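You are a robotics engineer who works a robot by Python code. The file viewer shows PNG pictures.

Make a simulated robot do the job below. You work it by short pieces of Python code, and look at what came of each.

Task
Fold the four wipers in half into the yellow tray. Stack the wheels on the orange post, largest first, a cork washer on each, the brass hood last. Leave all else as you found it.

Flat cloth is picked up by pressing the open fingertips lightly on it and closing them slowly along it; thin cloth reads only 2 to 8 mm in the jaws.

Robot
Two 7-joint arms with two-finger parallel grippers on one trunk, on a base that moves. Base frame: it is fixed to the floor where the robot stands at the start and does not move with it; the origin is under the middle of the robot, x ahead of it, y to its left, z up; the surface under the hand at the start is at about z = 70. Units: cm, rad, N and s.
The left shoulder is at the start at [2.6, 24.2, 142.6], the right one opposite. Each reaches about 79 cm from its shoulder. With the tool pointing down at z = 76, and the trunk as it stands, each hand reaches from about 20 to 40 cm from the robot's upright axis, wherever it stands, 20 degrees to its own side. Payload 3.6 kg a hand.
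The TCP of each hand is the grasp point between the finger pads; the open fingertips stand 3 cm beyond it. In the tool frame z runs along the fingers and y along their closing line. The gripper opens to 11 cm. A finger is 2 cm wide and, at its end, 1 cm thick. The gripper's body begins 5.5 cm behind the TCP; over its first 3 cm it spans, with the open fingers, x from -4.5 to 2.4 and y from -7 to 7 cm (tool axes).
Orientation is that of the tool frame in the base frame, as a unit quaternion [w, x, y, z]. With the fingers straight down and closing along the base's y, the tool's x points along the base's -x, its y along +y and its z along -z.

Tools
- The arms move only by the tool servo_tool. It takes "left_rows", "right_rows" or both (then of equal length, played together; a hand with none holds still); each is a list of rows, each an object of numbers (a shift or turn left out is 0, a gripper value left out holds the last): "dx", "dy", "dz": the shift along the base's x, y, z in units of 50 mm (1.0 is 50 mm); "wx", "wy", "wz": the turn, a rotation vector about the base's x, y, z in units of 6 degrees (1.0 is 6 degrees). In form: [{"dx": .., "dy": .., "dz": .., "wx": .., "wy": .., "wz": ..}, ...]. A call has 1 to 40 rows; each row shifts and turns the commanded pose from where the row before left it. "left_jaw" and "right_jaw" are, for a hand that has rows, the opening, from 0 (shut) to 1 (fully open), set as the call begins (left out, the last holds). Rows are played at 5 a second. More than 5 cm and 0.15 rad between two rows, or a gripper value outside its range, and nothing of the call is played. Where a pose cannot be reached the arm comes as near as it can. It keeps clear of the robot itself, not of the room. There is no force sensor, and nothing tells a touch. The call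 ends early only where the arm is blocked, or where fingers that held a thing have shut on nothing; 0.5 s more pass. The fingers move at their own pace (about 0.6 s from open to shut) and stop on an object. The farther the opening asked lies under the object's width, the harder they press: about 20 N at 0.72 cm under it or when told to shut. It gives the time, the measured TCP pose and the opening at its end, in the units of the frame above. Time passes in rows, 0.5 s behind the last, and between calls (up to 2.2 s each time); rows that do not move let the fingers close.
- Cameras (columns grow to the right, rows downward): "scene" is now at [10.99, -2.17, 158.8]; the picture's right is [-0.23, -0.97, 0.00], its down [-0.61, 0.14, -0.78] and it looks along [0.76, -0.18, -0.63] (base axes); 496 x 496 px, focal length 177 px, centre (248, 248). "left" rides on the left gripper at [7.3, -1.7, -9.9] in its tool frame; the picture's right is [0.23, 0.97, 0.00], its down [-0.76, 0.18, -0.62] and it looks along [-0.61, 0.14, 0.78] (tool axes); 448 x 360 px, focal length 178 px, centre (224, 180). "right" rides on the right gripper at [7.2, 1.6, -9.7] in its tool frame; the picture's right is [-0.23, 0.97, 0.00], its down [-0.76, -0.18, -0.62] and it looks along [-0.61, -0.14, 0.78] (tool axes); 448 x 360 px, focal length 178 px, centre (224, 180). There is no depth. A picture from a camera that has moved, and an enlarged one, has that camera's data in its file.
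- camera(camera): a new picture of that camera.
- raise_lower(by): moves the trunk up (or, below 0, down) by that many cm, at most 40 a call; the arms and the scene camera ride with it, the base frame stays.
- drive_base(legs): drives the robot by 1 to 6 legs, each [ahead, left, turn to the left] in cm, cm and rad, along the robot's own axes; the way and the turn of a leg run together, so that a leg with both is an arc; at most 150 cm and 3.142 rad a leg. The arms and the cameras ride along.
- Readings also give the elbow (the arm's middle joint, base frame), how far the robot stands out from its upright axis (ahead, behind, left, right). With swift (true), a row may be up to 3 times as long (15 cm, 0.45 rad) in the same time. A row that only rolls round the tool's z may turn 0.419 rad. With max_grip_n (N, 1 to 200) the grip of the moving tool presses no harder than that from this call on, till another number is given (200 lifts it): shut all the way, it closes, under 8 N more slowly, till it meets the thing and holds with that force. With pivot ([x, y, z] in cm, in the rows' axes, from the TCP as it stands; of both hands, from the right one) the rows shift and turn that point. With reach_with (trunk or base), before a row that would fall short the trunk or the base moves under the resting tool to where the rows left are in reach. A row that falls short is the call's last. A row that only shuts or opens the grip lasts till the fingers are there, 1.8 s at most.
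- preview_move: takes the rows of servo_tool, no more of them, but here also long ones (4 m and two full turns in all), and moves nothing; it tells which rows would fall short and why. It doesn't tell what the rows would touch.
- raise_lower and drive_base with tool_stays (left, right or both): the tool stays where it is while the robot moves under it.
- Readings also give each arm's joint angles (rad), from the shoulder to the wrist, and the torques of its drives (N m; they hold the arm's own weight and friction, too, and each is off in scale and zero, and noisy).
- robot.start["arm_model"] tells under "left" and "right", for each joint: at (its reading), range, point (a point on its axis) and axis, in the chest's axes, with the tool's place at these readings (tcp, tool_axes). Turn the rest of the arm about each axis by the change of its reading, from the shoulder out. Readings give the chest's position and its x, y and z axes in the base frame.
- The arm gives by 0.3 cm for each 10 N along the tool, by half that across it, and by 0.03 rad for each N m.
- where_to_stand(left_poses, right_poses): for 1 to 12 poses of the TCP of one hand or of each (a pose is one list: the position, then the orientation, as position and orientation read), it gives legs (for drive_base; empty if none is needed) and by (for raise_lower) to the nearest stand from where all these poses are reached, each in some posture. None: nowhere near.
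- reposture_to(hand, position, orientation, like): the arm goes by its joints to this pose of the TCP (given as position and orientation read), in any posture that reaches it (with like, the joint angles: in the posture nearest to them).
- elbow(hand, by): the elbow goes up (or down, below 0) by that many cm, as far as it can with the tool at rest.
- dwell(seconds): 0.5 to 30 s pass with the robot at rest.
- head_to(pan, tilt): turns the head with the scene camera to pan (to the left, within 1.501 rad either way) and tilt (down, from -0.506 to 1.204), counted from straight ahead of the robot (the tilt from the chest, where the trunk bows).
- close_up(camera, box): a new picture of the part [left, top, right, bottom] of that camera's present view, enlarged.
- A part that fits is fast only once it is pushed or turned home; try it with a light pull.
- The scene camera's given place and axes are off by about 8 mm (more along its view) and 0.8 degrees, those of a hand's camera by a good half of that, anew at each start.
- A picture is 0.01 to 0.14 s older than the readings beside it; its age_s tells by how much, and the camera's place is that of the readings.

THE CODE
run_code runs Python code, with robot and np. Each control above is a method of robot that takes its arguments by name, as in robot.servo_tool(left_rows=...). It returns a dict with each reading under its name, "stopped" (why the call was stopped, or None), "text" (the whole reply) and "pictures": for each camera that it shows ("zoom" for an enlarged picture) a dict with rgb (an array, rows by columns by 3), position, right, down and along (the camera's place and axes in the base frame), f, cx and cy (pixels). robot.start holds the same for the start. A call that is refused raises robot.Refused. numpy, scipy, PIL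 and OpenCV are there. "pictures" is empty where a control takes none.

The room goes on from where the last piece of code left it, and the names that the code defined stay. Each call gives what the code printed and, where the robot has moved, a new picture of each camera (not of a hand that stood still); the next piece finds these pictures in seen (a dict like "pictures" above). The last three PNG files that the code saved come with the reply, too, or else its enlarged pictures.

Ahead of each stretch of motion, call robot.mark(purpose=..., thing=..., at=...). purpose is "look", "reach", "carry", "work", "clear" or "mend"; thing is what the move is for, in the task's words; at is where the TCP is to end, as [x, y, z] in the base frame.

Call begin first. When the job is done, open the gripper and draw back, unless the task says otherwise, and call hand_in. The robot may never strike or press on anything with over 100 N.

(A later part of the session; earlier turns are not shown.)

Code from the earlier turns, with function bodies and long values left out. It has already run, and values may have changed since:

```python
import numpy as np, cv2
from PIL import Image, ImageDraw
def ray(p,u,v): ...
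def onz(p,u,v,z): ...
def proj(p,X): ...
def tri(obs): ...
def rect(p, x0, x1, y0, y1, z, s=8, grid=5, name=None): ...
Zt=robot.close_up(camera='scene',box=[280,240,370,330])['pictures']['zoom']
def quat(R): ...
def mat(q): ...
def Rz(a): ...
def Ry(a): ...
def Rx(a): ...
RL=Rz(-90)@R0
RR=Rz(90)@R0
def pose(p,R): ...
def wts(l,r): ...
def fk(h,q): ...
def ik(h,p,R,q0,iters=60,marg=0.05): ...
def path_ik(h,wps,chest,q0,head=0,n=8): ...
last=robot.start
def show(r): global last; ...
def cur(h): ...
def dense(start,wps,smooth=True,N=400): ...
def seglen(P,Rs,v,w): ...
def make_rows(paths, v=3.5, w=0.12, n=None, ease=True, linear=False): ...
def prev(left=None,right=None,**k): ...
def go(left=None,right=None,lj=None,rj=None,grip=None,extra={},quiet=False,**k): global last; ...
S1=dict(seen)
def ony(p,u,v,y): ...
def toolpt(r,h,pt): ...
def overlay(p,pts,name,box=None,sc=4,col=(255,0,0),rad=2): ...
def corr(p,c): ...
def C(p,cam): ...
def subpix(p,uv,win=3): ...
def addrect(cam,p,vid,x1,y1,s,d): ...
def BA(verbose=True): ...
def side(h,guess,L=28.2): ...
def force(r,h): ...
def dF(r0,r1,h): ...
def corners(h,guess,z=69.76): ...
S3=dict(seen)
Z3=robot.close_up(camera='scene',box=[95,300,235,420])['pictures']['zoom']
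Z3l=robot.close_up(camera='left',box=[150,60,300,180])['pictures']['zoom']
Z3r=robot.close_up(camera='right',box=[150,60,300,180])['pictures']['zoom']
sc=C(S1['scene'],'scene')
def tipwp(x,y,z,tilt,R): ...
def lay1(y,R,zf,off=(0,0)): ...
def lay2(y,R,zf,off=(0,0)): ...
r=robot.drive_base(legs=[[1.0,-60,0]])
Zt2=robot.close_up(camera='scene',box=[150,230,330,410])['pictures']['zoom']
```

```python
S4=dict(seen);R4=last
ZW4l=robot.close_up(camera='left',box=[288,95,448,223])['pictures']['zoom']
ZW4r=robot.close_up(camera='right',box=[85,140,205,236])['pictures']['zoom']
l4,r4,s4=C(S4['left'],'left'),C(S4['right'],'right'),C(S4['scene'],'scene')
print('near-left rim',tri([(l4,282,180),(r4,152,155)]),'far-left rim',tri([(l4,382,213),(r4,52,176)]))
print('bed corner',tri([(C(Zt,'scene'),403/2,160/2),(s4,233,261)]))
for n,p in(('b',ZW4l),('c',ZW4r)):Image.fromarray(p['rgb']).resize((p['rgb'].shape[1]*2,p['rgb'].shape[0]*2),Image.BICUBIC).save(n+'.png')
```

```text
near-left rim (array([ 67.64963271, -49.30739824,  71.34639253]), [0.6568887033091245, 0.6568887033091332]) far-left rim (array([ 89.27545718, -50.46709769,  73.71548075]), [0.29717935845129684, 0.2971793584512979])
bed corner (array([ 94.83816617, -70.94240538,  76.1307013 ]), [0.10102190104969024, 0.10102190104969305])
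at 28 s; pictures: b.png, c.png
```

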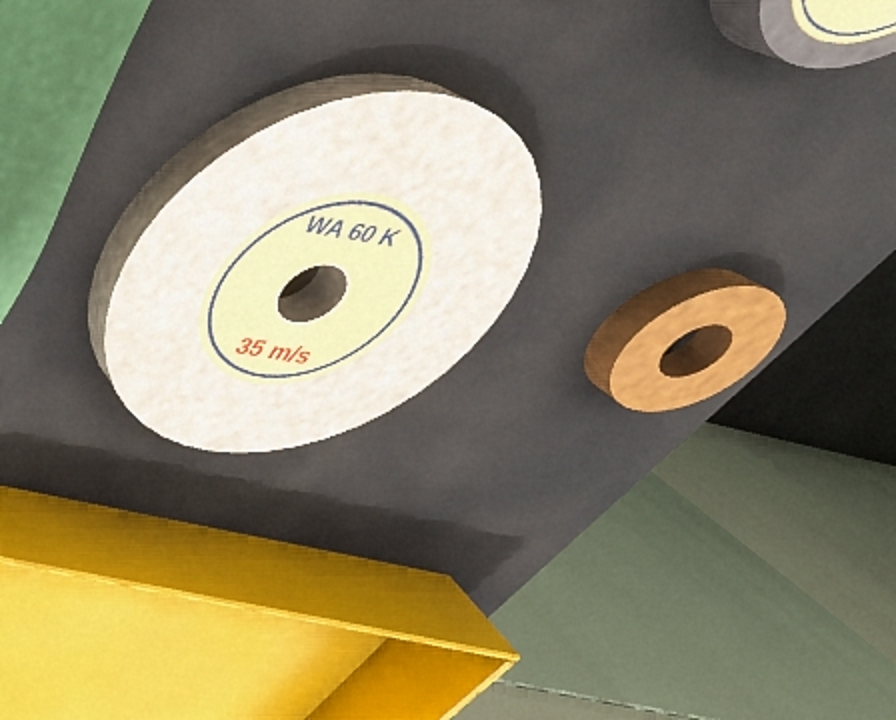

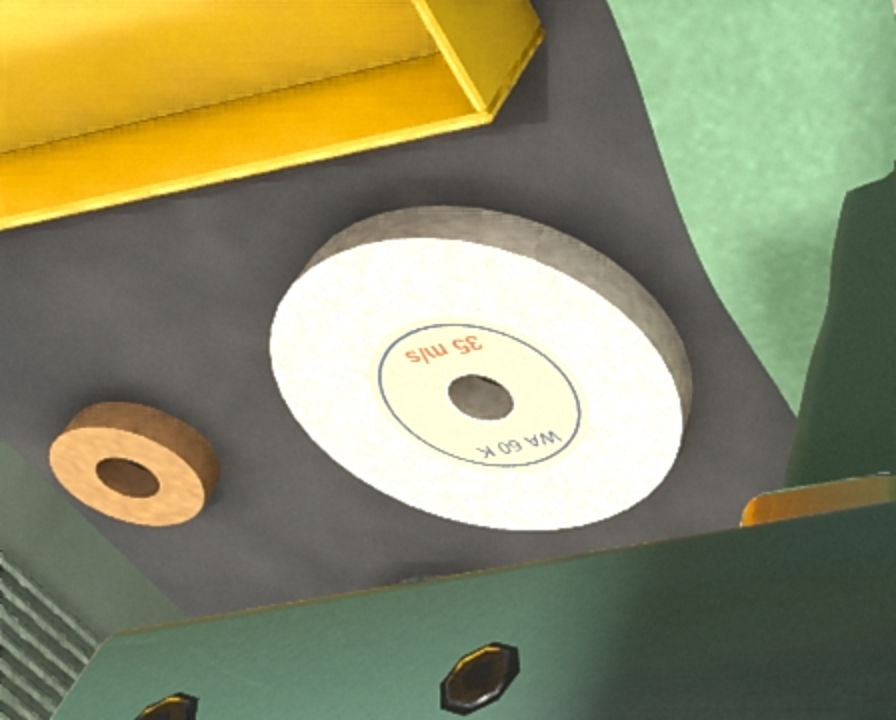

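```python
r=go(left=lay1(-57,RL,70.3),right=lay1(-76.05,RR,70.3),v=3.2)
Z=robot.close_up(camera='left',box=[120,0,400,224])
Z=robot.close_up(camera='right',box=[50,0,330,224])
```

```text
t 32.1 stopped None base [12.21, -60.75, -0.007] chest [16.17, -60.69, 122.38] out [75.0, 28.0, 31.0, 30.0]
  left [83.62, -57.08, 85.85] [0.272, 0.654, 0.653, 0.269] gap 0.28 elbow [45.42, -46.39, 109.9] 
     q [1.236, -0.222, -1.278, 0.255, 0.639, -0.714, -0.487] tau [20.06, -0.36, 1.22, 0.92, -0.53, -0.11, 0.0]
  right [83.85, -76.03, 85.4] [-0.271, 0.654, -0.653, 0.269] gap 0.25 elbow [42.0, -80.2, 102.59] 
     q [0.909, -0.155, -0.04, 0.74, 2.697, 0.892, 1.525] tau [22.07, 0.01, 0.55, 10.04, -0.55, -0.47, 0.03]
!! left hand out of reach, approached as far as the arm can: row 16 (row 16: the arm is stretched; short by 0.4 cm and 0.0 rad)
at 33 s; pictures: scene, right, left, 059_zoom.png, 060_zoom.png
```

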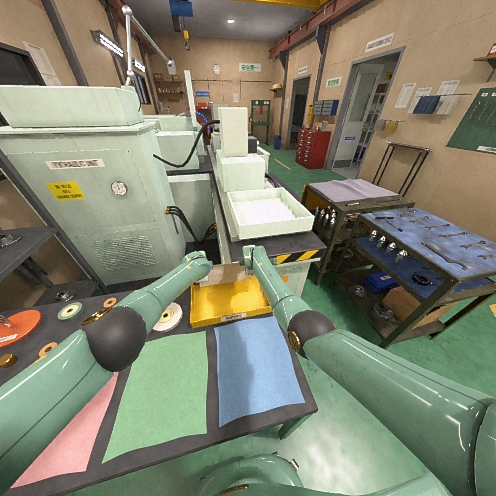

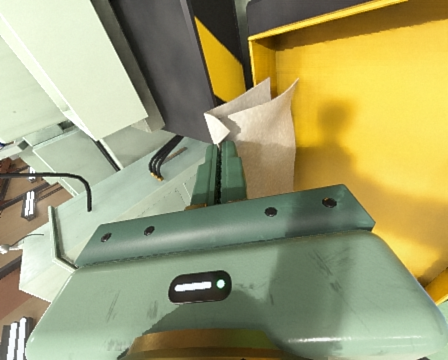

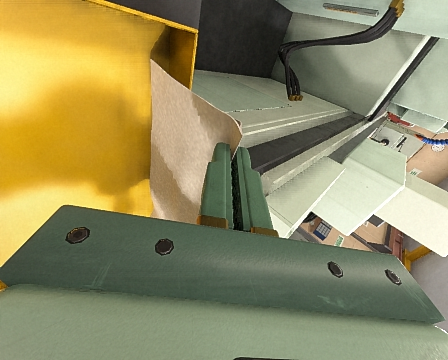

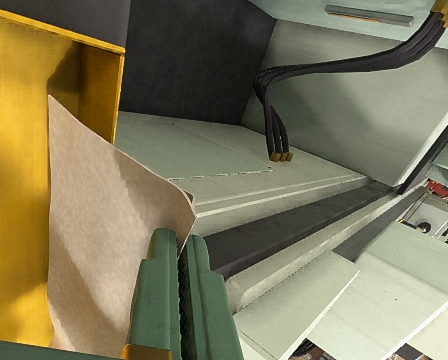

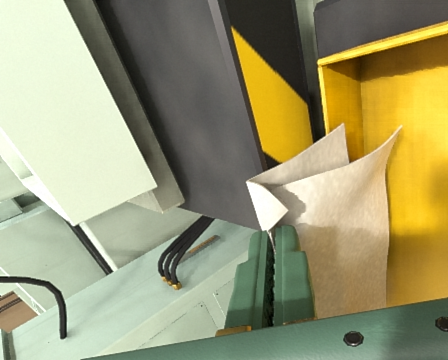

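```python
r5,l5=C(seen['right'],'right'),C(seen['left'],'left')
for y in(-78.5,-79.3,-80):print(np.round(ony(r5,269,77,y),1),np.round(ony(r5,299,79,y),1),np.round(ony(r5,204,114,y),1))
for y in(-53.5,-54.2):print(np.round(ony(l5,150,59,y),1))
print('far rim R',onz(r5,250,38,74),'floor corner R',onz(r5,276,38,70.2),'far rim L',onz(l5,197,33,74))
Z=robot.close_up(camera='scene',box=[180,240,280,340])
prev(left=lay2(-57,RL,70.3),right=lay2(-76.05,RR,70.3),v=1.8)
```

```text
[ 89.9 -78.5  70.2] [ 85.1 -78.5  71.9] [ 89.6 -78.5  81.6]
[ 87.6 -79.3  73.5] [ 83.6 -79.3  75. ] [ 87.3 -79.3  83.1]
[ 85.6 -80.   76.4] [ 82.2 -80.   77.6] [ 85.3 -80.   84.5]
[ 85.6 -53.5  72. ]
[ 87.6 -54.2  68. ]
far rim R [ 89.13643751 -82.96302895  74.        ] floor corner R [ 88.71103242 -82.22291743  70.2       ] far rim L [ 89.02757415 -50.64131836  74.        ]
rows 11
every row is in reach
at 33 s; pictures: scene, 062_zoom.png
```

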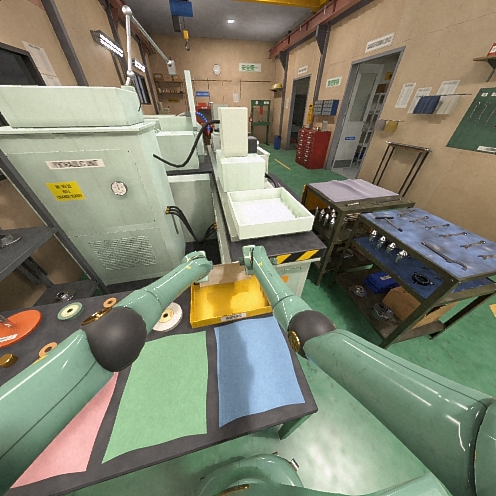

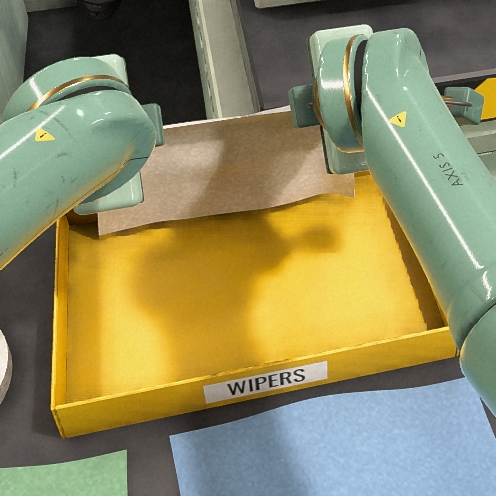

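```python
zs=C(Z['pictures']['zoom'],'scene')
print(tri([(zs,100,235),(l5,150,59)]),tri([(zs,354,196),(r5,299,79)]))
robot.mark(purpose='work',thing='beige wiper',at=[71.9,-57,74.4])
def layA(y,R,zf): return [tipwp(84.6,y,zf+11.0,45,R),tipwp(78.8,y,zf+5.8,37,R)]
r=go(left=layA(-57,RL,70.3),right=layA(-76.05,RR,70.3),v=1.5,ease=False)
Z=robot.close_up(camera='scene',box=[180,240,280,340])
```

```text
(array([ 86.12634826, -53.65410319,  70.82957244]), [0.07202605282782694, 0.07202605282783141]) (array([ 85.60718875, -78.28411018,  70.78204403]), [0.13155996781037016, 0.13155996781036308])
t 35.1 stopped None base [12.21, -60.75, -0.007] chest [16.17, -60.7, 122.35] out [68.0, 28.0, 30.0, 30.0]
  left [77.02, -57.03, 78.49] [0.227, 0.67, 0.67, 0.225] gap 0.28 elbow [43.7, -41.2, 104.41] 
     q [1.054, -0.052, -1.286, 0.646, 0.613, -0.948, -0.293] tau [18.15, -0.34, 3.12, 0.85, -0.51, -0.43, 0.0]
  right [77.01, -76.02, 78.53] [-0.226, 0.67, -0.67, 0.226] gap 0.25 elbow [37.21, -80.52, 97.79] 
     q [0.691, -0.138, -0.094, 0.944, 2.683, 1.04, 1.484] tau [20.41, 0.63, 1.22, 9.16, -0.61, -0.56, -0.02]
at 35 s; pictures: scene, right, left, 066_zoom.png
```

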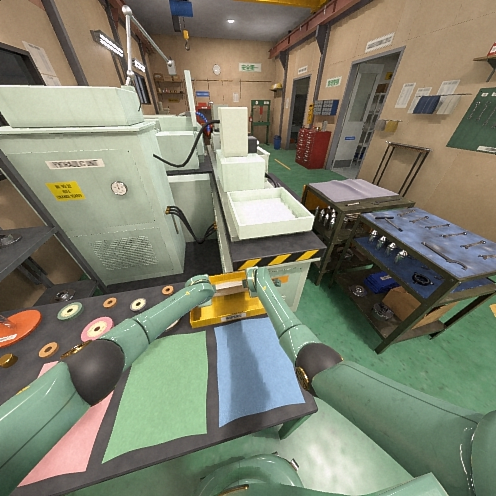

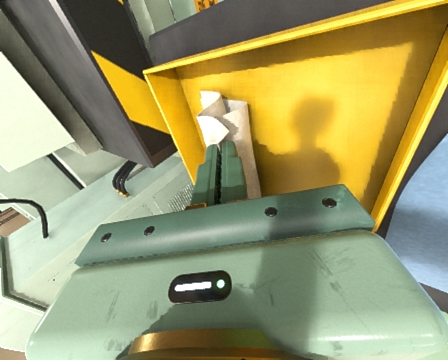

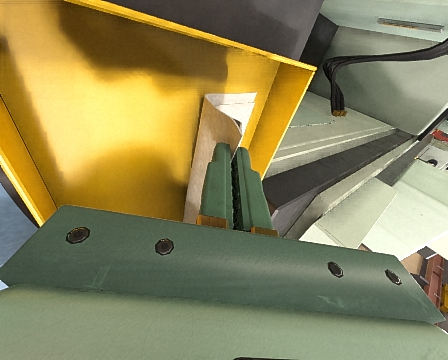

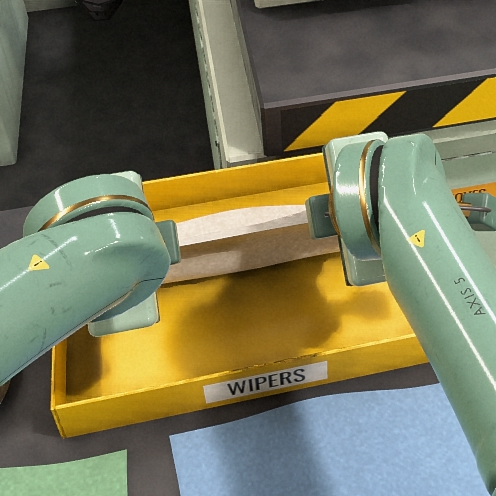

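```python
def layB(y,R,zf): return [tipwp(73.3,y,zf+1.5,28,R)]
r=go(left=layB(-57,RL,70.3),right=layB(-76.05,RR,70.3),v=1.5,ease=False)
Z=robot.close_up(camera='scene',box=[180,240,280,340])
Z=robot.close_up(camera='left',box=[110,40,360,240])
Z=robot.close_up(camera='right',box=[110,40,360,240])
```

```text
t 36.6 stopped None base [12.21, -60.75, -0.007] chest [16.17, -60.74, 122.35] out [63.0, 28.0, 30.0, 30.0]
  left [71.93, -57.07, 74.52] [0.171, 0.687, 0.685, 0.169] gap 0.28 elbow [42.29, -39.99, 102.31] 
     q [0.969, -0.014, -1.25, 0.749, 0.724, -1.086, -0.314] tau [16.96, 0.2, 3.34, 1.62, -0.57, -0.65, 0.05]
  right [71.88, -76.04, 74.42] [0.17, -0.685, 0.687, -0.172] gap 0.28 elbow [34.69, -80.5, 96.01] 
     q [0.593, -0.138, -0.099, 1.016, 2.651, 1.201, 1.421] tau [18.25, 0.06, 0.88, 8.73, -0.77, -0.35, 0.05]
at 37 s; pictures: scene, right, left, 069_zoom.png, 070_zoom.png, 071_zoom.png
```

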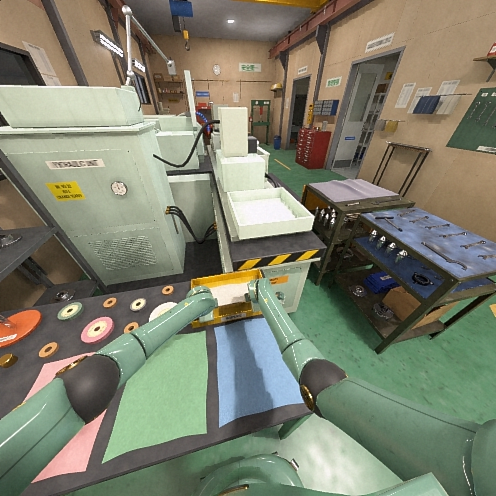

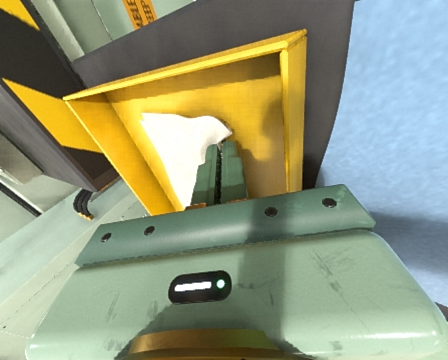

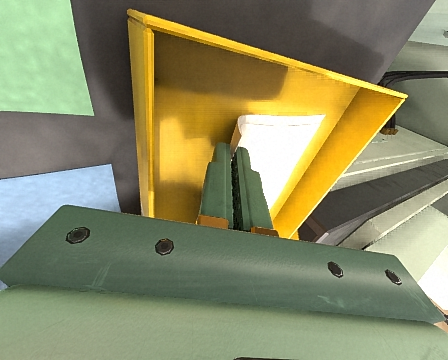

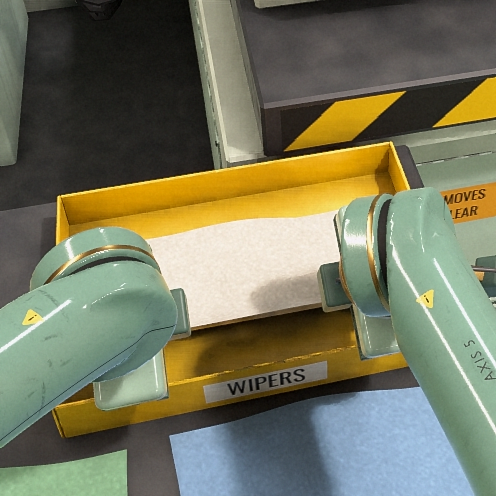

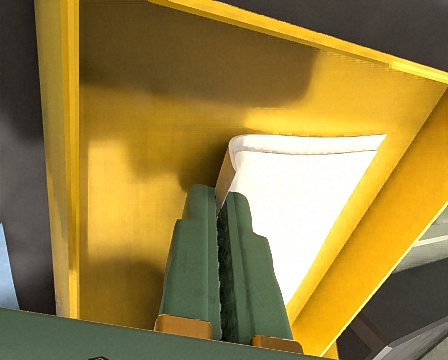

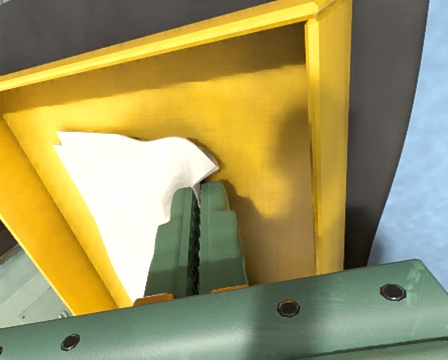

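```python
r5,l5=C(seen['right'],'right'),C(seen['left'],'left')
print(onz(l5,128,10,74),onz(r5,307,30,74),onz(l5,408,95,74),onz(r5,63,98,74))
robot.mark(purpose='clear',thing='beige wiper',at=[67,-57,83])
r=robot.servo_tool(left_rows=[{}],right_rows=[{}],left_jaw=2/11,right_jaw=2/11,max_grip_n=30);show(r)
def back(y,R,zf): return [tipwp(71.3,y,zf+5,28,R),tipwp(67.5,y,zf+9.5,20,R)]
r=go(left=back(-57,RL,70.3),right=back(-76.05,RR,70.3),v=2.2)
Z=robot.close_up(camera='scene',box=[180,240,280,340])
```

```text
[ 66.88664762 -50.31615706  74.        ] [ 66.51680111 -83.10866443  74.        ] [ 88.46752683 -50.32993929  74.        ] [ 89.03309949 -82.96066832  74.        ]
t 37.4 stopped None base [12.21, -60.75, -0.007] chest [16.18, -60.74, 122.35] out [64.0, 28.0, 30.0, 30.0]
  left [71.92, -56.8, 74.39] [0.168, 0.685, 0.687, 0.173] gap 1.98 elbow [42.29, -39.99, 102.31] 
     q [0.967, -0.016, -1.25, 0.744, 0.716, -1.091, -0.304] tau [16.94, -2.91, 3.11, 3.1, -0.24, 0.11, 0.06]
  right [71.92, -76.08, 74.45] [0.17, -0.685, 0.687, -0.171] gap 1.98 elbow [34.79, -80.5, 96.1] 
     q [0.595, -0.136, -0.101, 1.014, 2.651, 1.203, 1.421] tau [18.83, -2.28, -0.12, 9.15, -0.12, -0.29, 0.05]
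t 38.9 stopped None base [12.21, -60.75, -0.007] chest [16.15, -60.74, 122.37] out [58.0, 28.0, 34.0, 30.0]
  left [66.45, -56.97, 82.67] [0.122, 0.698, 0.695, 0.124] gap 1.98 elbow [41.9, -34.41, 101.61] 
     q [0.93, 0.159, -1.124, 1.311, 1.0, -1.691, -0.075] tau [16.7, -2.76, 4.65, 3.49, -0.17, 0.06, 0.0]
  right [66.45, -76.02, 82.64] [-0.124, 0.698, -0.694, 0.124] gap 1.98 elbow [32.4, -82.91, 94.38] 
     q [0.506, -0.047, -0.243, 1.492, 2.512, 1.869, 1.21] tau [17.16, -1.91, 0.8, 8.85, -0.05, -0.22, -0.01]
at 39 s; pictures: scene, right, left, 075_zoom.png
```

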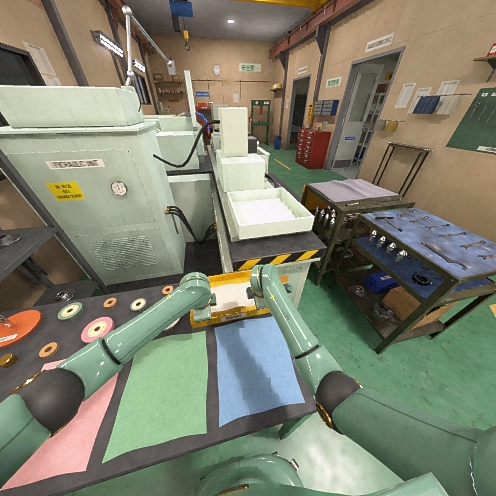

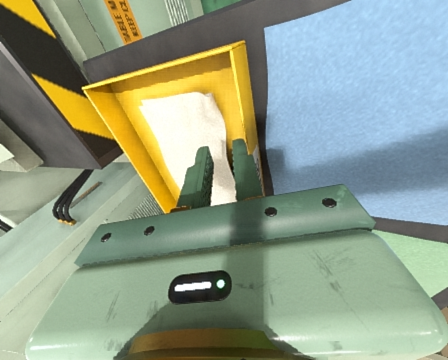

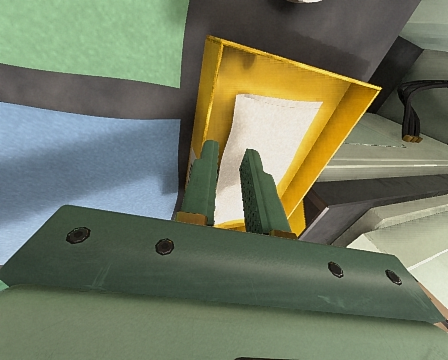

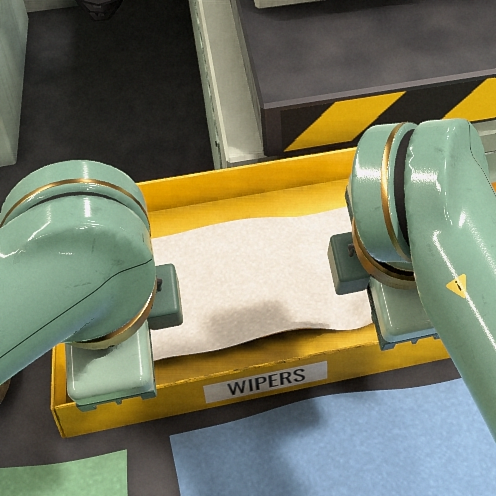

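```python
def hover(L,Rr,via=None):
    l=[([L[0]+4,L[1],79.5],Ry(-4)@RL),([L[0],L[1],73.9],RL)];rr=[([Rr[0]+4,Rr[1],79.5],Ry(-4)@RR),([Rr[0],Rr[1],73.9],RR)]
    return l,rr
l,rr=hover((51.6,-61.05),(51.2,-80.1))
t=prev(left=l,right=rr,v=3)
if 'every row' in t:
    robot.mark(purpose='reach',thing='blue wiper',at=[51.6,-61,73])
    r=go(left=l,right=rr,lj=5,rj=5,v=3)
```

```text
rows 8
every row is in reach
t 41.1 stopped None base [12.21, -60.75, -0.007] chest [16.16, -60.74, 122.38] out [45.0, 28.0, 31.0, 33.0]
  left [51.57, -61.13, 73.87] [0.0, 0.707, 0.707, -0.003] gap 4.99 elbow [36.71, -36.51, 96.79] 
     q [0.71, 0.093, -1.187, 1.342, 1.162, -1.836, 0.089] tau [13.11, -3.22, 3.72, 4.67, 0.08, -0.02, 0.02]
  right [51.24, -80.13, 73.82] [-0.003, -0.706, 0.708, 0.002] gap 4.96 elbow [23.38, -87.62, 91.4] 
     q [0.204, 0.112, -0.274, 1.667, 2.531, 2.143, 1.112] tau [11.45, 0.39, 1.26, 9.12, -0.07, 0.09, 0.02]
at 41 s; pictures: scene, right, left
```

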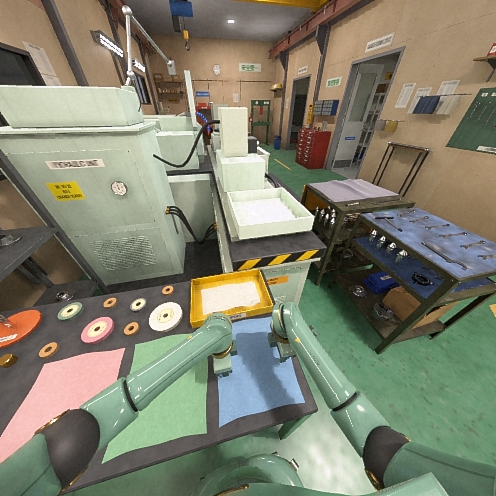

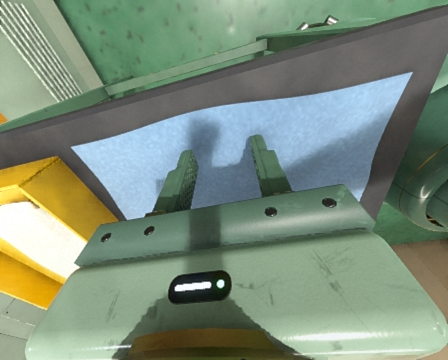

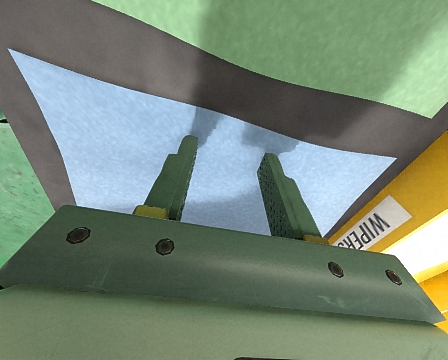

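```python
side('left',[(8,48),(398,158)]);side('right',[(71,147),(413,72)])
S5=dict(seen);R5=last
Z5=robot.close_up(camera='scene',box=[185,250,280,345])['pictures']['zoom']
Z5w=robot.close_up(camera='scene',box=[40,255,190,405])['pictures']['zoom']
rect(C(Z5,'scene'),62,92,-88,-46,70.4,s=20,name='r1.png')
```

```text
left [[37.29, -57.85, 69.75], [65.25, -58.52, 69.75]] len 27.96 z 69.64 [[37.19, -57.88, 69.64], [65.38, -58.56, 69.64]] mid [ 51.29 -58.22  69.64] tcp [51.57, -61.13, 73.87]
right [[64.78, -83.47, 69.75], [36.67, -82.6, 69.75]] len 28.13 z 69.71 [[64.82, -83.46, 69.71], [36.64, -82.58, 69.71]] mid [ 50.73 -83.02  69.71] tcp [51.24, -80.13, 73.82]
at 41 s; pictures: r1.png
```

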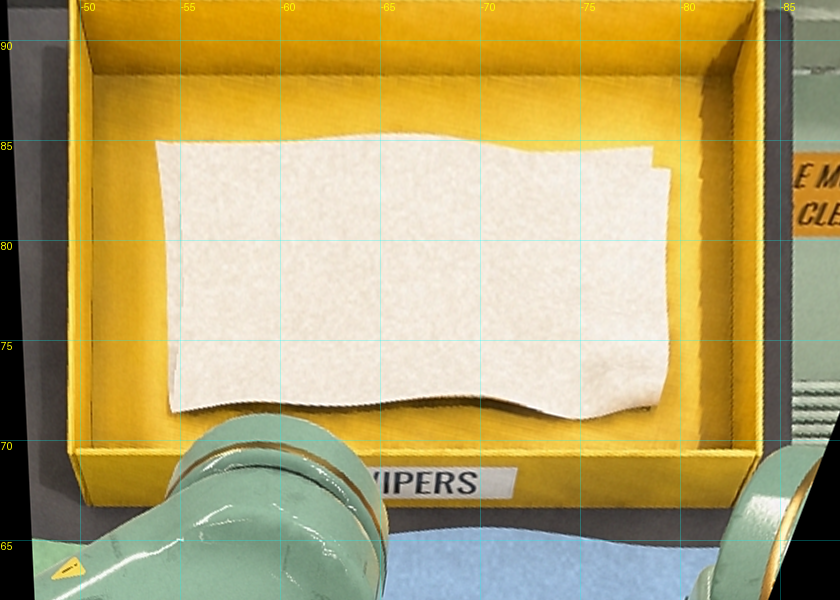

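```python
def pinch(L,Rr,name):
    rfree=last
    robot.mark(purpose='work',thing=name,at=list(L))
    r=go(left=[(L,RL)],right=[(Rr,RR)],n=3)
    fl,fr=dF(rfree,r,'left'),dF(rfree,r,'right');print(fl,fr)
    if fl[2]>2.5 and fr[2]>2.5:
        r=robot.servo_tool(left_rows=[{}]*3,right_rows=[{}]*3,left_jaw=0,right_jaw=0,max_grip_n=7);show(r)
        print(dF(rfree,r,'left'),dF(rfree,r,'right'))
    return rfree
rfree=pinch([51.35,-61.2,72.68],[50.8,-80.1,72.85],'blue wiper')
```

```text
t 41.9 stopped None base [12.21, -60.75, -0.007] chest [16.08, -60.7, 122.35] out [45.0, 28.0, 31.0, 31.0]
  left [51.41, -61.16, 72.89] [0.001, 0.707, 0.707, -0.001] gap 4.96 elbow [36.5, -36.8, 96.6] 
     q [0.703, 0.084, -1.194, 1.311, 1.136, -1.798, 0.066] tau [9.85, -3.07, 2.53, 3.46, 0.23, 0.07, 0.06]
  right [50.76, -80.13, 73.04] [0.001, -0.706, 0.708, -0.002] gap 4.93 elbow [22.5, -86.3, 91.2] 
     q [0.171, 0.065, -0.223, 1.663, 2.498, 2.101, 1.08] tau [8.38, -0.09, 1.32, 6.64, -0.16, -0.04, 0.03]
[1.1 1.1 6.9] [-1.  -0.5 10. ]
t 47.5 stopped None base [12.21, -60.75, -0.007] chest [16.11, -60.73, 122.33] out [45.0, 28.0, 31.0, 31.0]
  left [51.38, -61.23, 72.98] [0.003, 0.705, 0.709, -0.001] gap 0.28 elbow [36.41, -36.7, 96.59] 
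     q [0.702, 0.086, -1.192, 1.319, 1.133, -1.799, 0.075] tau [9.91, -2.1, 2.78, 3.09, -0.13, -0.22, 0.03]
  right [50.71, -80.16, 73.01] [0.001, -0.706, 0.708, -0.003] gap 0.0 elbow [22.33, -86.2, 91.08] 
     q [0.168, 0.061, -0.222, 1.667, 2.492, 2.1, 1.079] tau [9.32, 0.12, 0.86, 7.77, -0.09, -0.07, -0.02]
[ 0.2 -0.3  7.3] [-1.  -0.6  6.7]
at 47 s; pictures: scene, right, left
```

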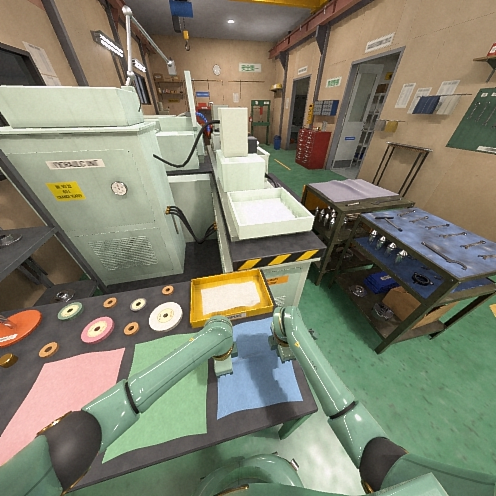

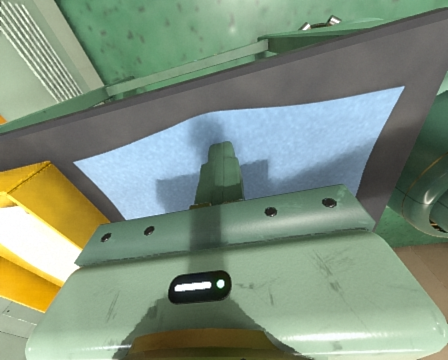

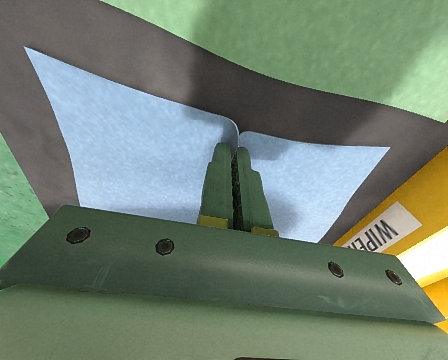

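```python
corners('left',[(24,46),(390,147)]);corners('right',[(74,162),(405,86)])
Za=robot.close_up(camera='right',box=[140,80,300,208])['pictures']['zoom']
Zb=robot.close_up(camera='scene',box=[205,310,315,420])['pictures']['zoom']
for n,p in(('a',Za),('b',Zb)):Image.fromarray(p['rgb']).resize((p['rgb'].shape[1]*2,p['rgb'].shape[0]*2),Image.BICUBIC).save(n+'.png')
```

```text
left [[38.92, -57.45, 69.76], [62.83, -57.63, 69.76]] mid [ 50.87 -57.54  69.76] tcp [51.38, -61.23, 72.98]
right [[64.67, -82.29, 69.76], [37.23, -82.14, 69.76]] mid [ 50.95 -82.22  69.76] tcp [50.71, -80.16, 73.01]
at 47 s; pictures: a.png, b.png
```

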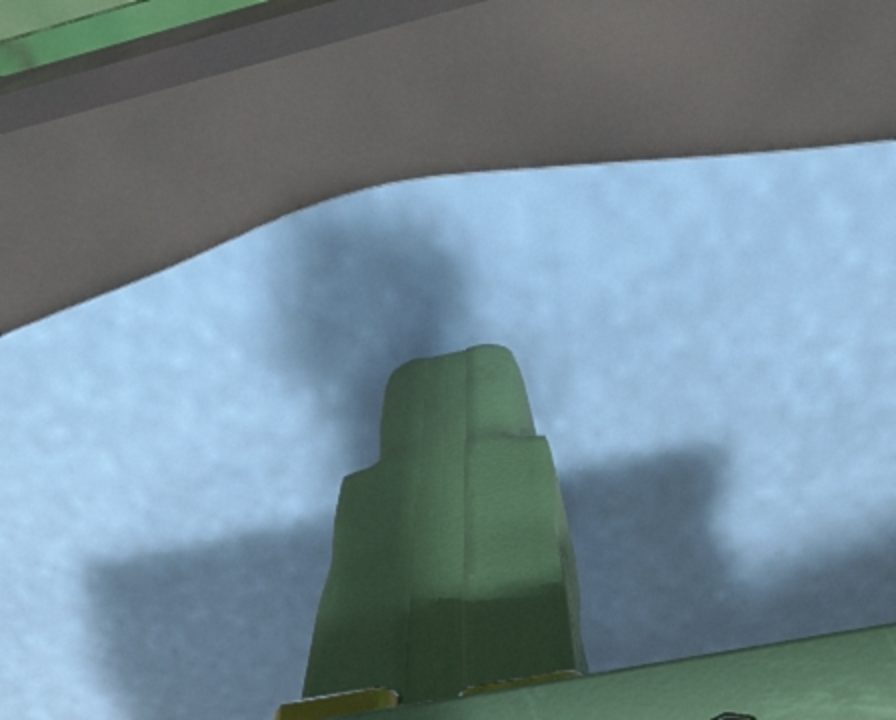

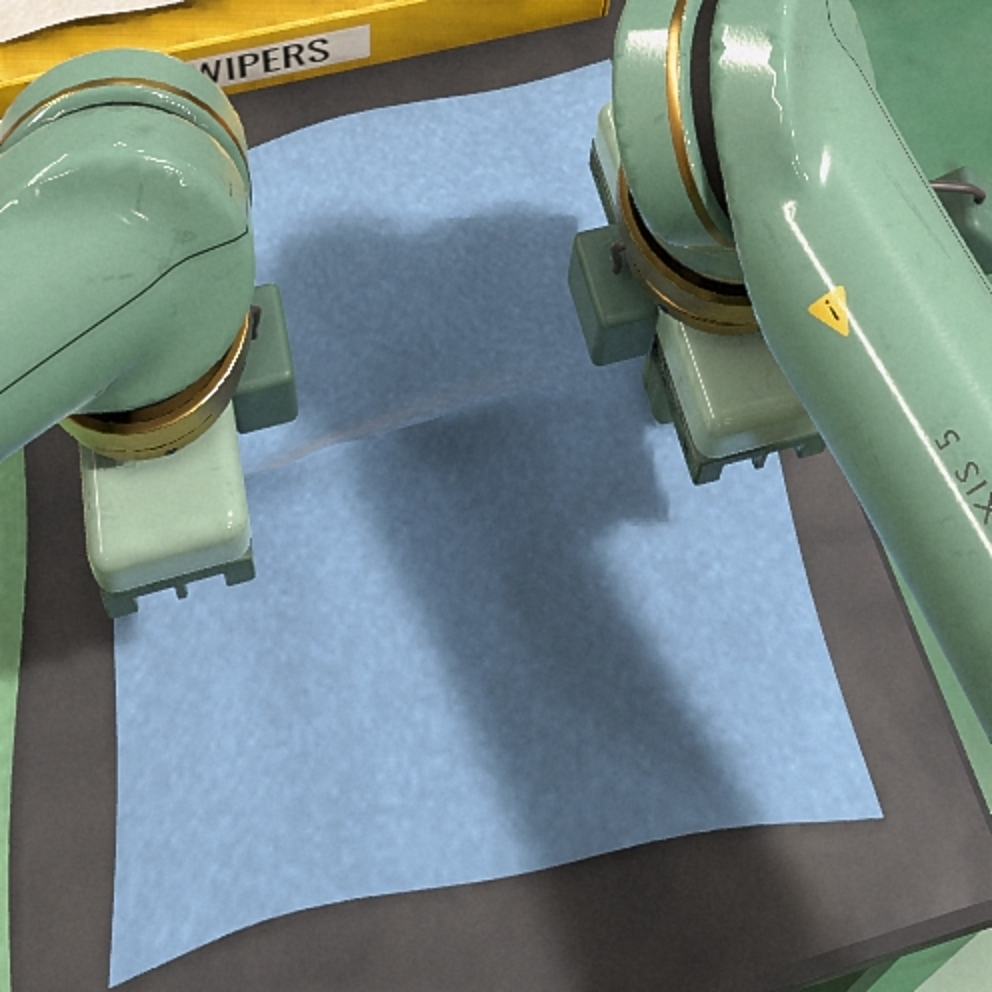

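```python
robot.mark(purpose='mend',thing='blue wiper',at=[50.9,-79.7,73])
r=robot.servo_tool(right_rows=[dict(dz=0.25)]);last=r
r=robot.servo_tool(right_rows=[dict(dx=0.03,dy=0.08),{}],right_jaw=6/11,max_grip_n=30);show(r)
rf2=r
r=go(right=[([50.9,-79.7,72.68],RR)],n=3);print(dF(rf2,r,'right'))
r=robot.servo_tool(right_rows=[{}]*3,right_jaw=0,max_grip_n=7);show(r);print(dF(rf2,r,'right'))
```

```text
t 48.9 stopped None base [12.21, -60.75, -0.007] chest [16.13, -60.74, 122.33] out [45.0, 28.0, 31.0, 31.0]
  left [51.39, -61.23, 72.98] [0.002, 0.705, 0.709, -0.001] gap 0.28 elbow [36.41, -36.7, 96.59] 
     q [0.702, 0.087, -1.192, 1.319, 1.133, -1.799, 0.075] tau [10.46, -2.18, 2.75, 2.54, -0.06, -0.23, 0.02]
  right [50.9, -79.7, 74.21] [0.001, -0.706, 0.708, -0.002] gap 6.01 elbow [22.7, -86.41, 91.21] 
     q [0.18, 0.068, -0.241, 1.698, 2.468, 2.161, 1.065] tau [10.36, -0.38, 1.25, 8.39, -0.01, -0.07, 0.02]
t 49.8 stopped None base [12.21, -60.76, -0.007] chest [16.04, -60.72, 122.35] out [45.0, 28.0, 31.0, 31.0]
  left [51.37, -61.22, 72.99] [0.004, 0.705, 0.709, 0.0] gap 0.28 elbow [36.41, -36.7, 96.59] 
     q [0.7, 0.086, -1.194, 1.318, 1.131, -1.796, 0.073] tau [10.21, -2.71, 2.51, 2.58, 0.0, -0.23, -0.01]
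  right [50.89, -79.75, 73.03] [-0.002, -0.706, 0.708, 0.001] gap 6.01 elbow [22.71, -85.8, 91.21] 
     q [0.182, 0.047, -0.22, 1.648, 2.48, 2.11, 1.068] tau [7.88, -0.83, 0.61, 4.7, -0.01, -0.32, 0.02]
[-3.4 -1.6 13.5]
t 51.5 stopped None base [12.21, -60.75, -0.007] chest [16.06, -60.72, 122.35] out [45.0, 28.0, 31.0, 31.0]
  left [51.37, -61.22, 72.99] [0.003, 0.705, 0.709, -0.001] gap 0.28 elbow [36.41, -36.7, 96.59] 
     q [0.7, 0.086, -1.192, 1.318, 1.131, -1.798, 0.073] tau [10.18, -2.43, 2.56, 2.46, 0.0, -0.26, -0.01]
  right [50.95, -79.73, 73.02] [-0.002, -0.707, 0.708, 0.002] gap 5.02 elbow [22.89, -86.1, 91.21] 
     q [0.185, 0.059, -0.232, 1.646, 2.494, 2.108, 1.08] tau [6.22, -0.2, 0.47, 5.28, 0.09, -0.14, 0.05]
[-0.5 -0.9 12.4]
at 52 s; pictures: scene, right
```

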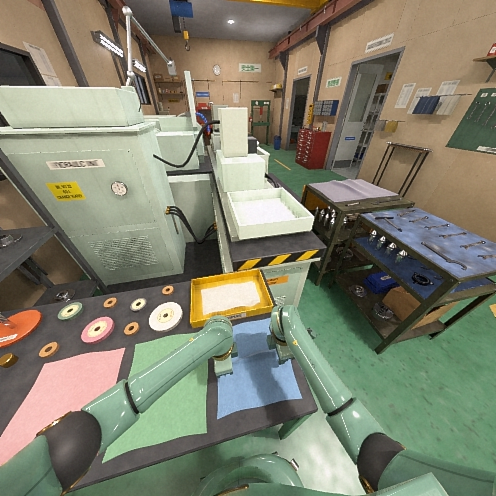

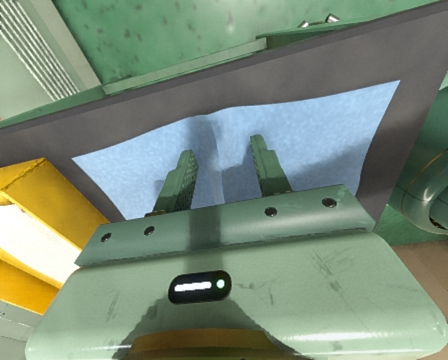

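```python
for g in (4,3,2,0):
    r=robot.servo_tool(right_rows=[{}],right_jaw=g/11,max_grip_n=20);print(r['time'],r['right_finger_gap'],r['stopped'])
show(r);print(dF(rf2,r,'right'))
```

```text
52.2 4.12 None
52.8 3.1 None
53.7 2.01 None
58.9 0.47 None
t 58.9 stopped None base [12.21, -60.75, -0.007] chest [16.06, -60.71, 122.36] out [45.0, 28.0, 31.0, 31.0]
  left [51.37, -61.22, 72.99] [0.003, 0.705, 0.709, -0.001] gap 0.28 elbow [36.41, -36.7, 96.59] 
     q [0.7, 0.086, -1.194, 1.318, 1.131, -1.796, 0.073] tau [10.31, -2.32, 2.68, 2.89, 0.06, -0.23, 0.05]
  right [51.04, -79.7, 73.04] [0.001, 0.708, -0.706, -0.001] gap 0.47 elbow [22.9, -86.12, 91.2] 
     q [0.187, 0.058, -0.232, 1.644, 2.496, 2.105, 1.079] tau [6.65, -0.17, 0.7, 4.82, 0.07, -0.07, 0.03]
[-0.6 -0.8 12.4]
at 59 s; pictures: scene, right
```

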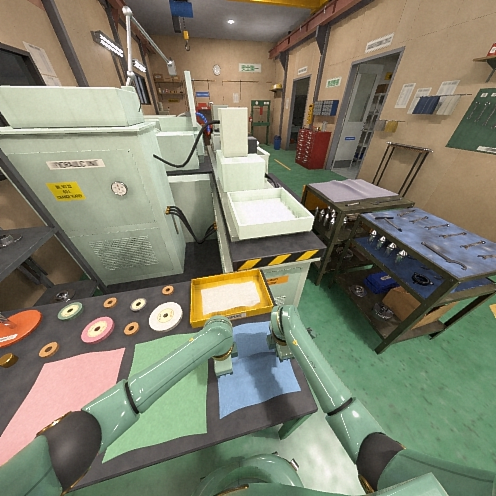

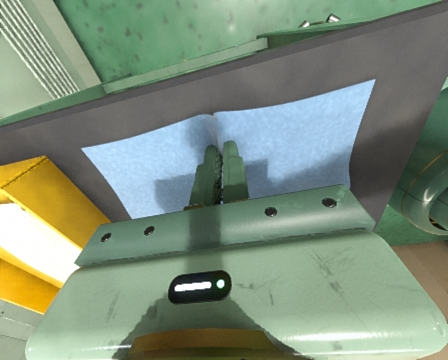

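```python
corners('right',[(81,148),(376,79)])
def carry(h,y,R,zf):
    p=cur(h)[0]
    return [([p[0],p[1],83],R),([p[0]+3,p[1]*.9+y*.1,90.5],Ry(-5)@R),tipwp(70,p[1]*.4+y*.6,89.5,28,R),tipwp(83,y,zf+16.5,45,R),tipwp(85.4,y,zf+13.2,45,R)]
zf=70.7;yl,yr=-57.7,-76.05
l,rr=carry('left',yl,RL,zf),carry('right',yr,RR,zf)
t=prev(left=l,right=rr,v=3)
if 'every row' in t:
    robot.mark(purpose='carry',thing='blue wiper',at=[83.3,yl,86])
    r=go(left=l,right=rr,v=3,grip=20)
    Z=robot.close_up(camera='scene',box=[180,240,280,340])
```

```text
right [[63.07, -82.84, 69.76], [39.55, -82.68, 69.76]] mid [ 51.31 -82.76  69.76] tcp [51.04, -79.7, 73.04]
rows 20
every row is in reach
t 64.2 stopped None base [12.21, -60.75, -0.007] chest [16.2, -60.76, 122.36] out [74.0, 28.0, 31.0, 30.0]
  left [83.27, -57.73, 85.8] [0.268, 0.653, 0.654, 0.273] gap 0.25 elbow [45.29, -46.42, 109.7] 
     q [1.229, -0.223, -1.283, 0.283, 0.613, -0.747, -0.438] tau [19.56, -2.59, 1.19, 0.86, -0.36, 0.49, -0.11]
  right [83.16, -76.16, 85.65] [0.27, -0.653, 0.654, -0.27] gap 0.25 elbow [41.11, -79.7, 101.7] 
     q [0.869, -0.175, 0.002, 0.824, 2.655, 0.939, 1.478] tau [22.07, -1.27, -0.4, 9.57, -0.02, -0.5, -0.01]
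at 65 s; pictures: scene, right, left, 099_zoom.png
```

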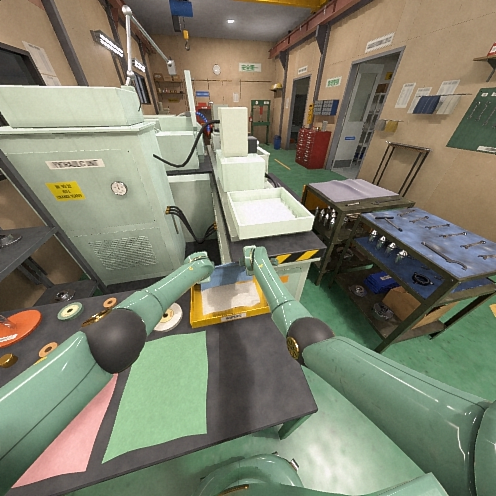

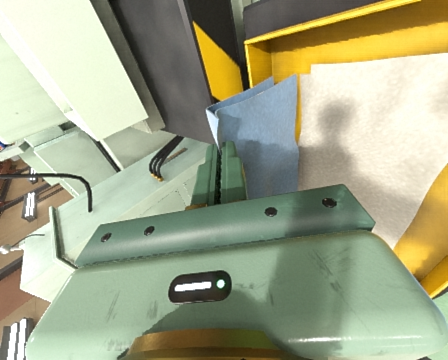

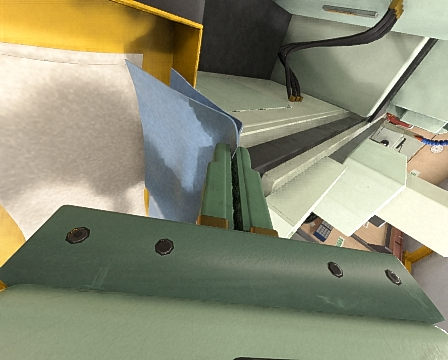

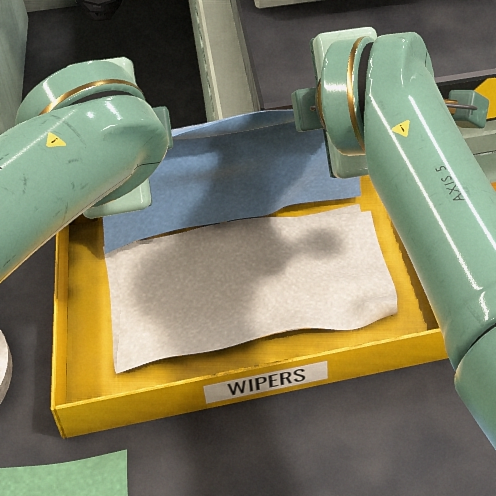

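```python
zs=C(Z['pictures']['zoom'],'scene');r5,l5=C(seen['right'],'right'),C(seen['left'],'left')
print(tri([(zs,104,252),(l5,125,58)]),tri([(zs,360,196),(r5,297,74)]))
for y in(-54,-54.5,-55):print(np.round(ony(l5,172,68,y),1))
for y in(-78.5,-79):print(np.round(ony(r5,272,76,y),1))
Za=robot.close_up(camera='left',box=[100,30,300,230])['pictures']['zoom']
Zb=robot.close_up(camera='right',box=[170,40,350,220])['pictures']['zoom']
for n,p in(('a',Za),('b',Zb)):Image.fromarray(p['rgb']).resize((p['rgb'].shape[1]*2,p['rgb'].shape[0]*2),Image.BICUBIC).save(n+'.png')
```

```text
(array([ 82.92431022, -54.11036783,  72.0542475 ]), [0.012236408353427484, 0.012236408353438016]) (array([ 85.28115826, -78.86954209,  70.86522408]), [0.022849599288052896, 0.0228495992880413])
[ 86.  -54.   74.3]
[ 87.7 -54.5  71.6]
[ 89.4 -55.   69. ]
[ 89.6 -78.5  69.2]
[ 88.1 -79.   71.4]
at 65 s; pictures: a.png, b.png
```

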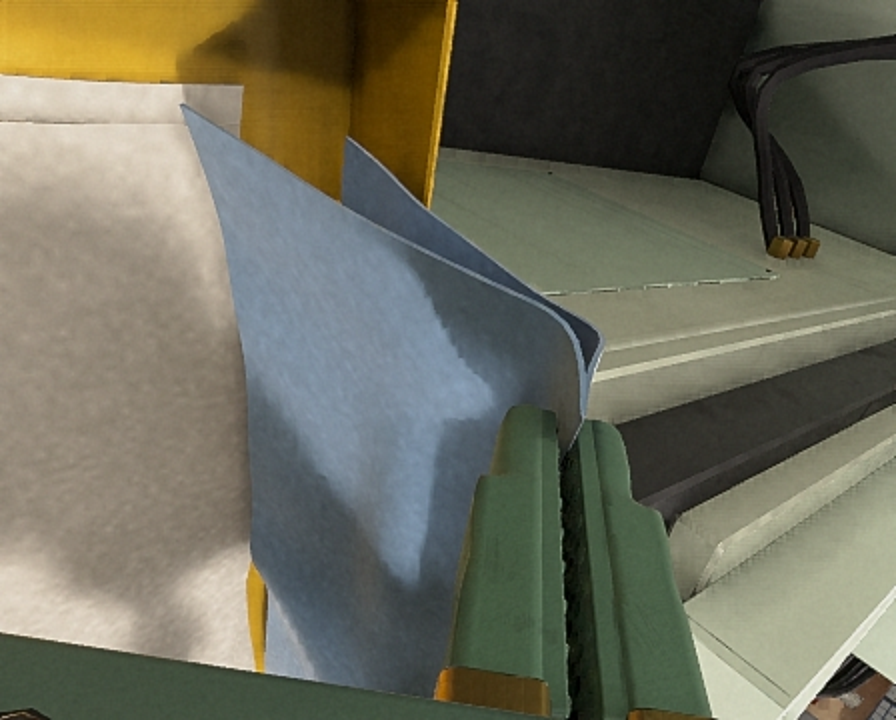

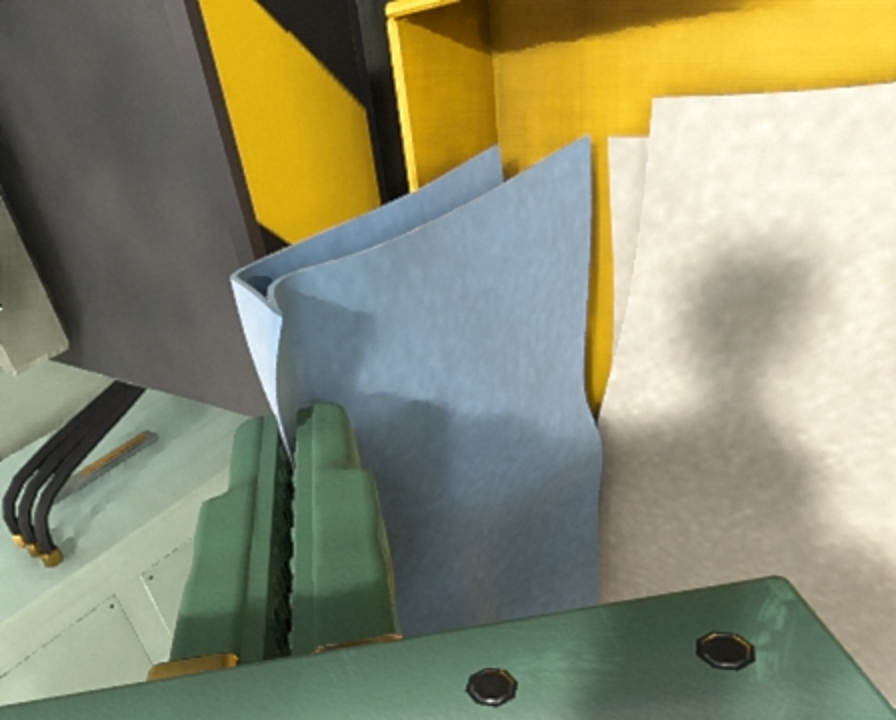

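```python
robot.mark(purpose='work',thing='blue wiper',at=[71.9,yl,74.8])
def layA(y,R,zf): return [tipwp(85.0,y,zf+11.3,45,R),tipwp(80.8,y,zf+9.7,41,R),tipwp(77.5,y,zf+6.2,36,R)]
r=go(left=layA(yl,RL,zf),right=layA(yr,RR,zf),v=1.5,ease=False)
Z=robot.close_up(camera='scene',box=[180,240,280,340])
Z=robot.close_up(camera='left',box=[110,40,360,240])
Z=robot.close_up(camera='right',box=[110,40,360,240])
```

```text
t 66.4 stopped None base [12.21, -60.75, -0.007] chest [16.19, -60.75, 122.39] out [74.0, 28.0, 31.0, 30.0]
  left [83.05, -57.52, 84.99] [0.269, 0.653, 0.653, 0.273] gap 0.25 elbow [44.91, -47.5, 109.79] 
     q [1.227, -0.258, -1.29, 0.197, 0.616, -0.686, -0.473] tau [19.97, -2.35, 1.24, 2.25, -0.24, 0.35, -0.04]
  right [82.99, -76.03, 84.38] [0.27, -0.653, 0.654, -0.27] gap 0.25 elbow [40.98, -79.59, 101.68] 
     q [0.867, -0.18, 0.014, 0.78, 2.653, 0.887, 1.501] tau [22.39, -1.52, -0.25, 9.63, -0.08, -0.51, 0.0]
!! left hand out of reach, approached as far as the arm can: row 1 (row 1: the arm is stretched; short by 0.6 cm and 0.0 rad)
at 67 s; pictures: scene, right, left, 104_zoom.png, 105_zoom.png, 106_zoom.png
```

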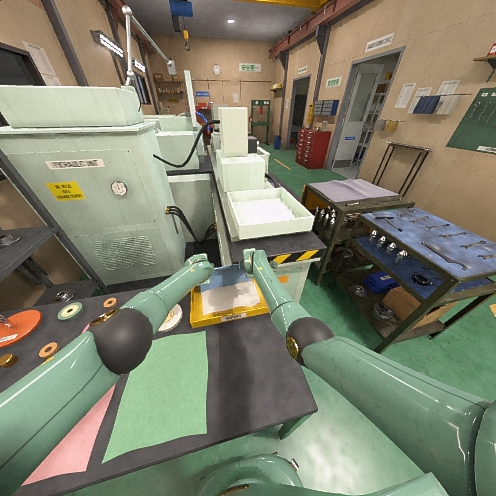

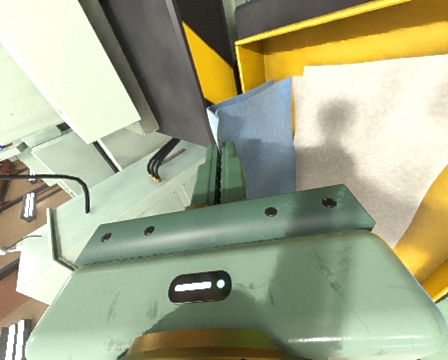

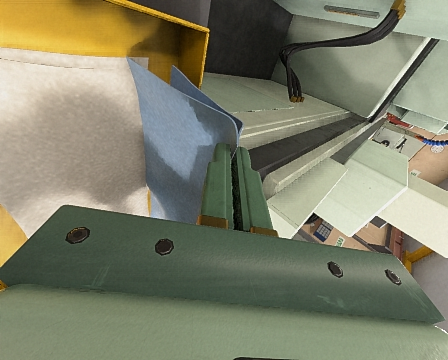

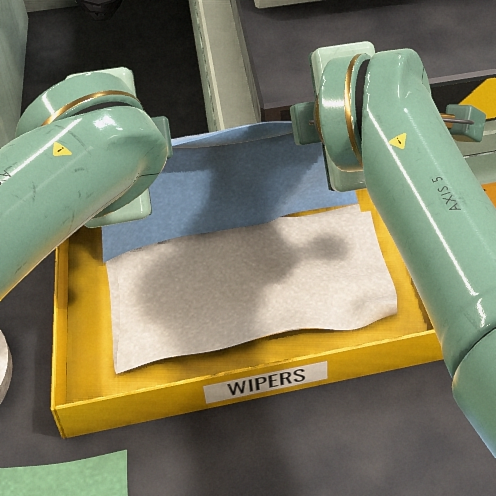

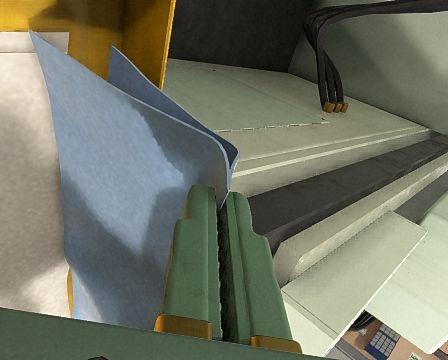

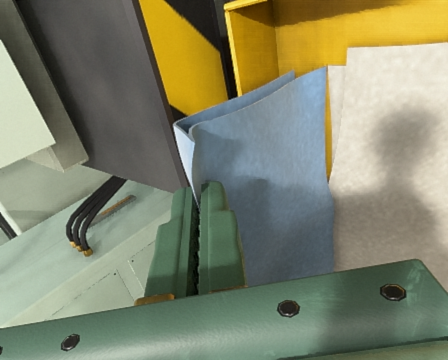

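```python
def layA(y,R,zf): return [tipwp(80.8,y,zf+9.7,43,R),tipwp(77.5,y,zf+6.2,36,R)]
t=prev(left=layA(yl,RL,zf),right=layA(yr,RR,zf),v=1.5,ease=False)
r=go(left=layA(yl,RL,zf),right=layA(yr,RR,zf),v=1.5,ease=False)
Z=robot.close_up(camera='scene',box=[180,240,280,340])
Z=robot.close_up(camera='left',box=[110,40,360,240])
Z=robot.close_up(camera='right',box=[110,40,360,240])
```

```text
rows 7
every row is in reach
t 69.1 stopped None base [12.21, -60.75, -0.007] chest [16.19, -60.74, 122.37] out [67.0, 28.0, 30.0, 30.0]
  left [75.67, -57.65, 79.33] [0.218, 0.673, 0.672, 0.219] gap 0.25 elbow [43.7, -39.79, 104.21] 
     q [1.049, -0.005, -1.306, 0.784, 0.654, -1.065, -0.22] tau [18.29, -3.04, 3.49, 2.7, -0.34, 0.16, 0.02]
  right [75.68, -76.0, 79.34] [0.221, -0.672, 0.672, -0.221] gap 0.22 elbow [35.79, -79.71, 96.9] 
     q [0.635, -0.166, -0.051, 1.063, 2.632, 1.129, 1.405] tau [18.44, -2.26, -0.24, 9.68, -0.12, -0.39, 0.02]
at 69 s; pictures: scene, right, left, 110_zoom.png, 111_zoom.png, 112_zoom.png
```

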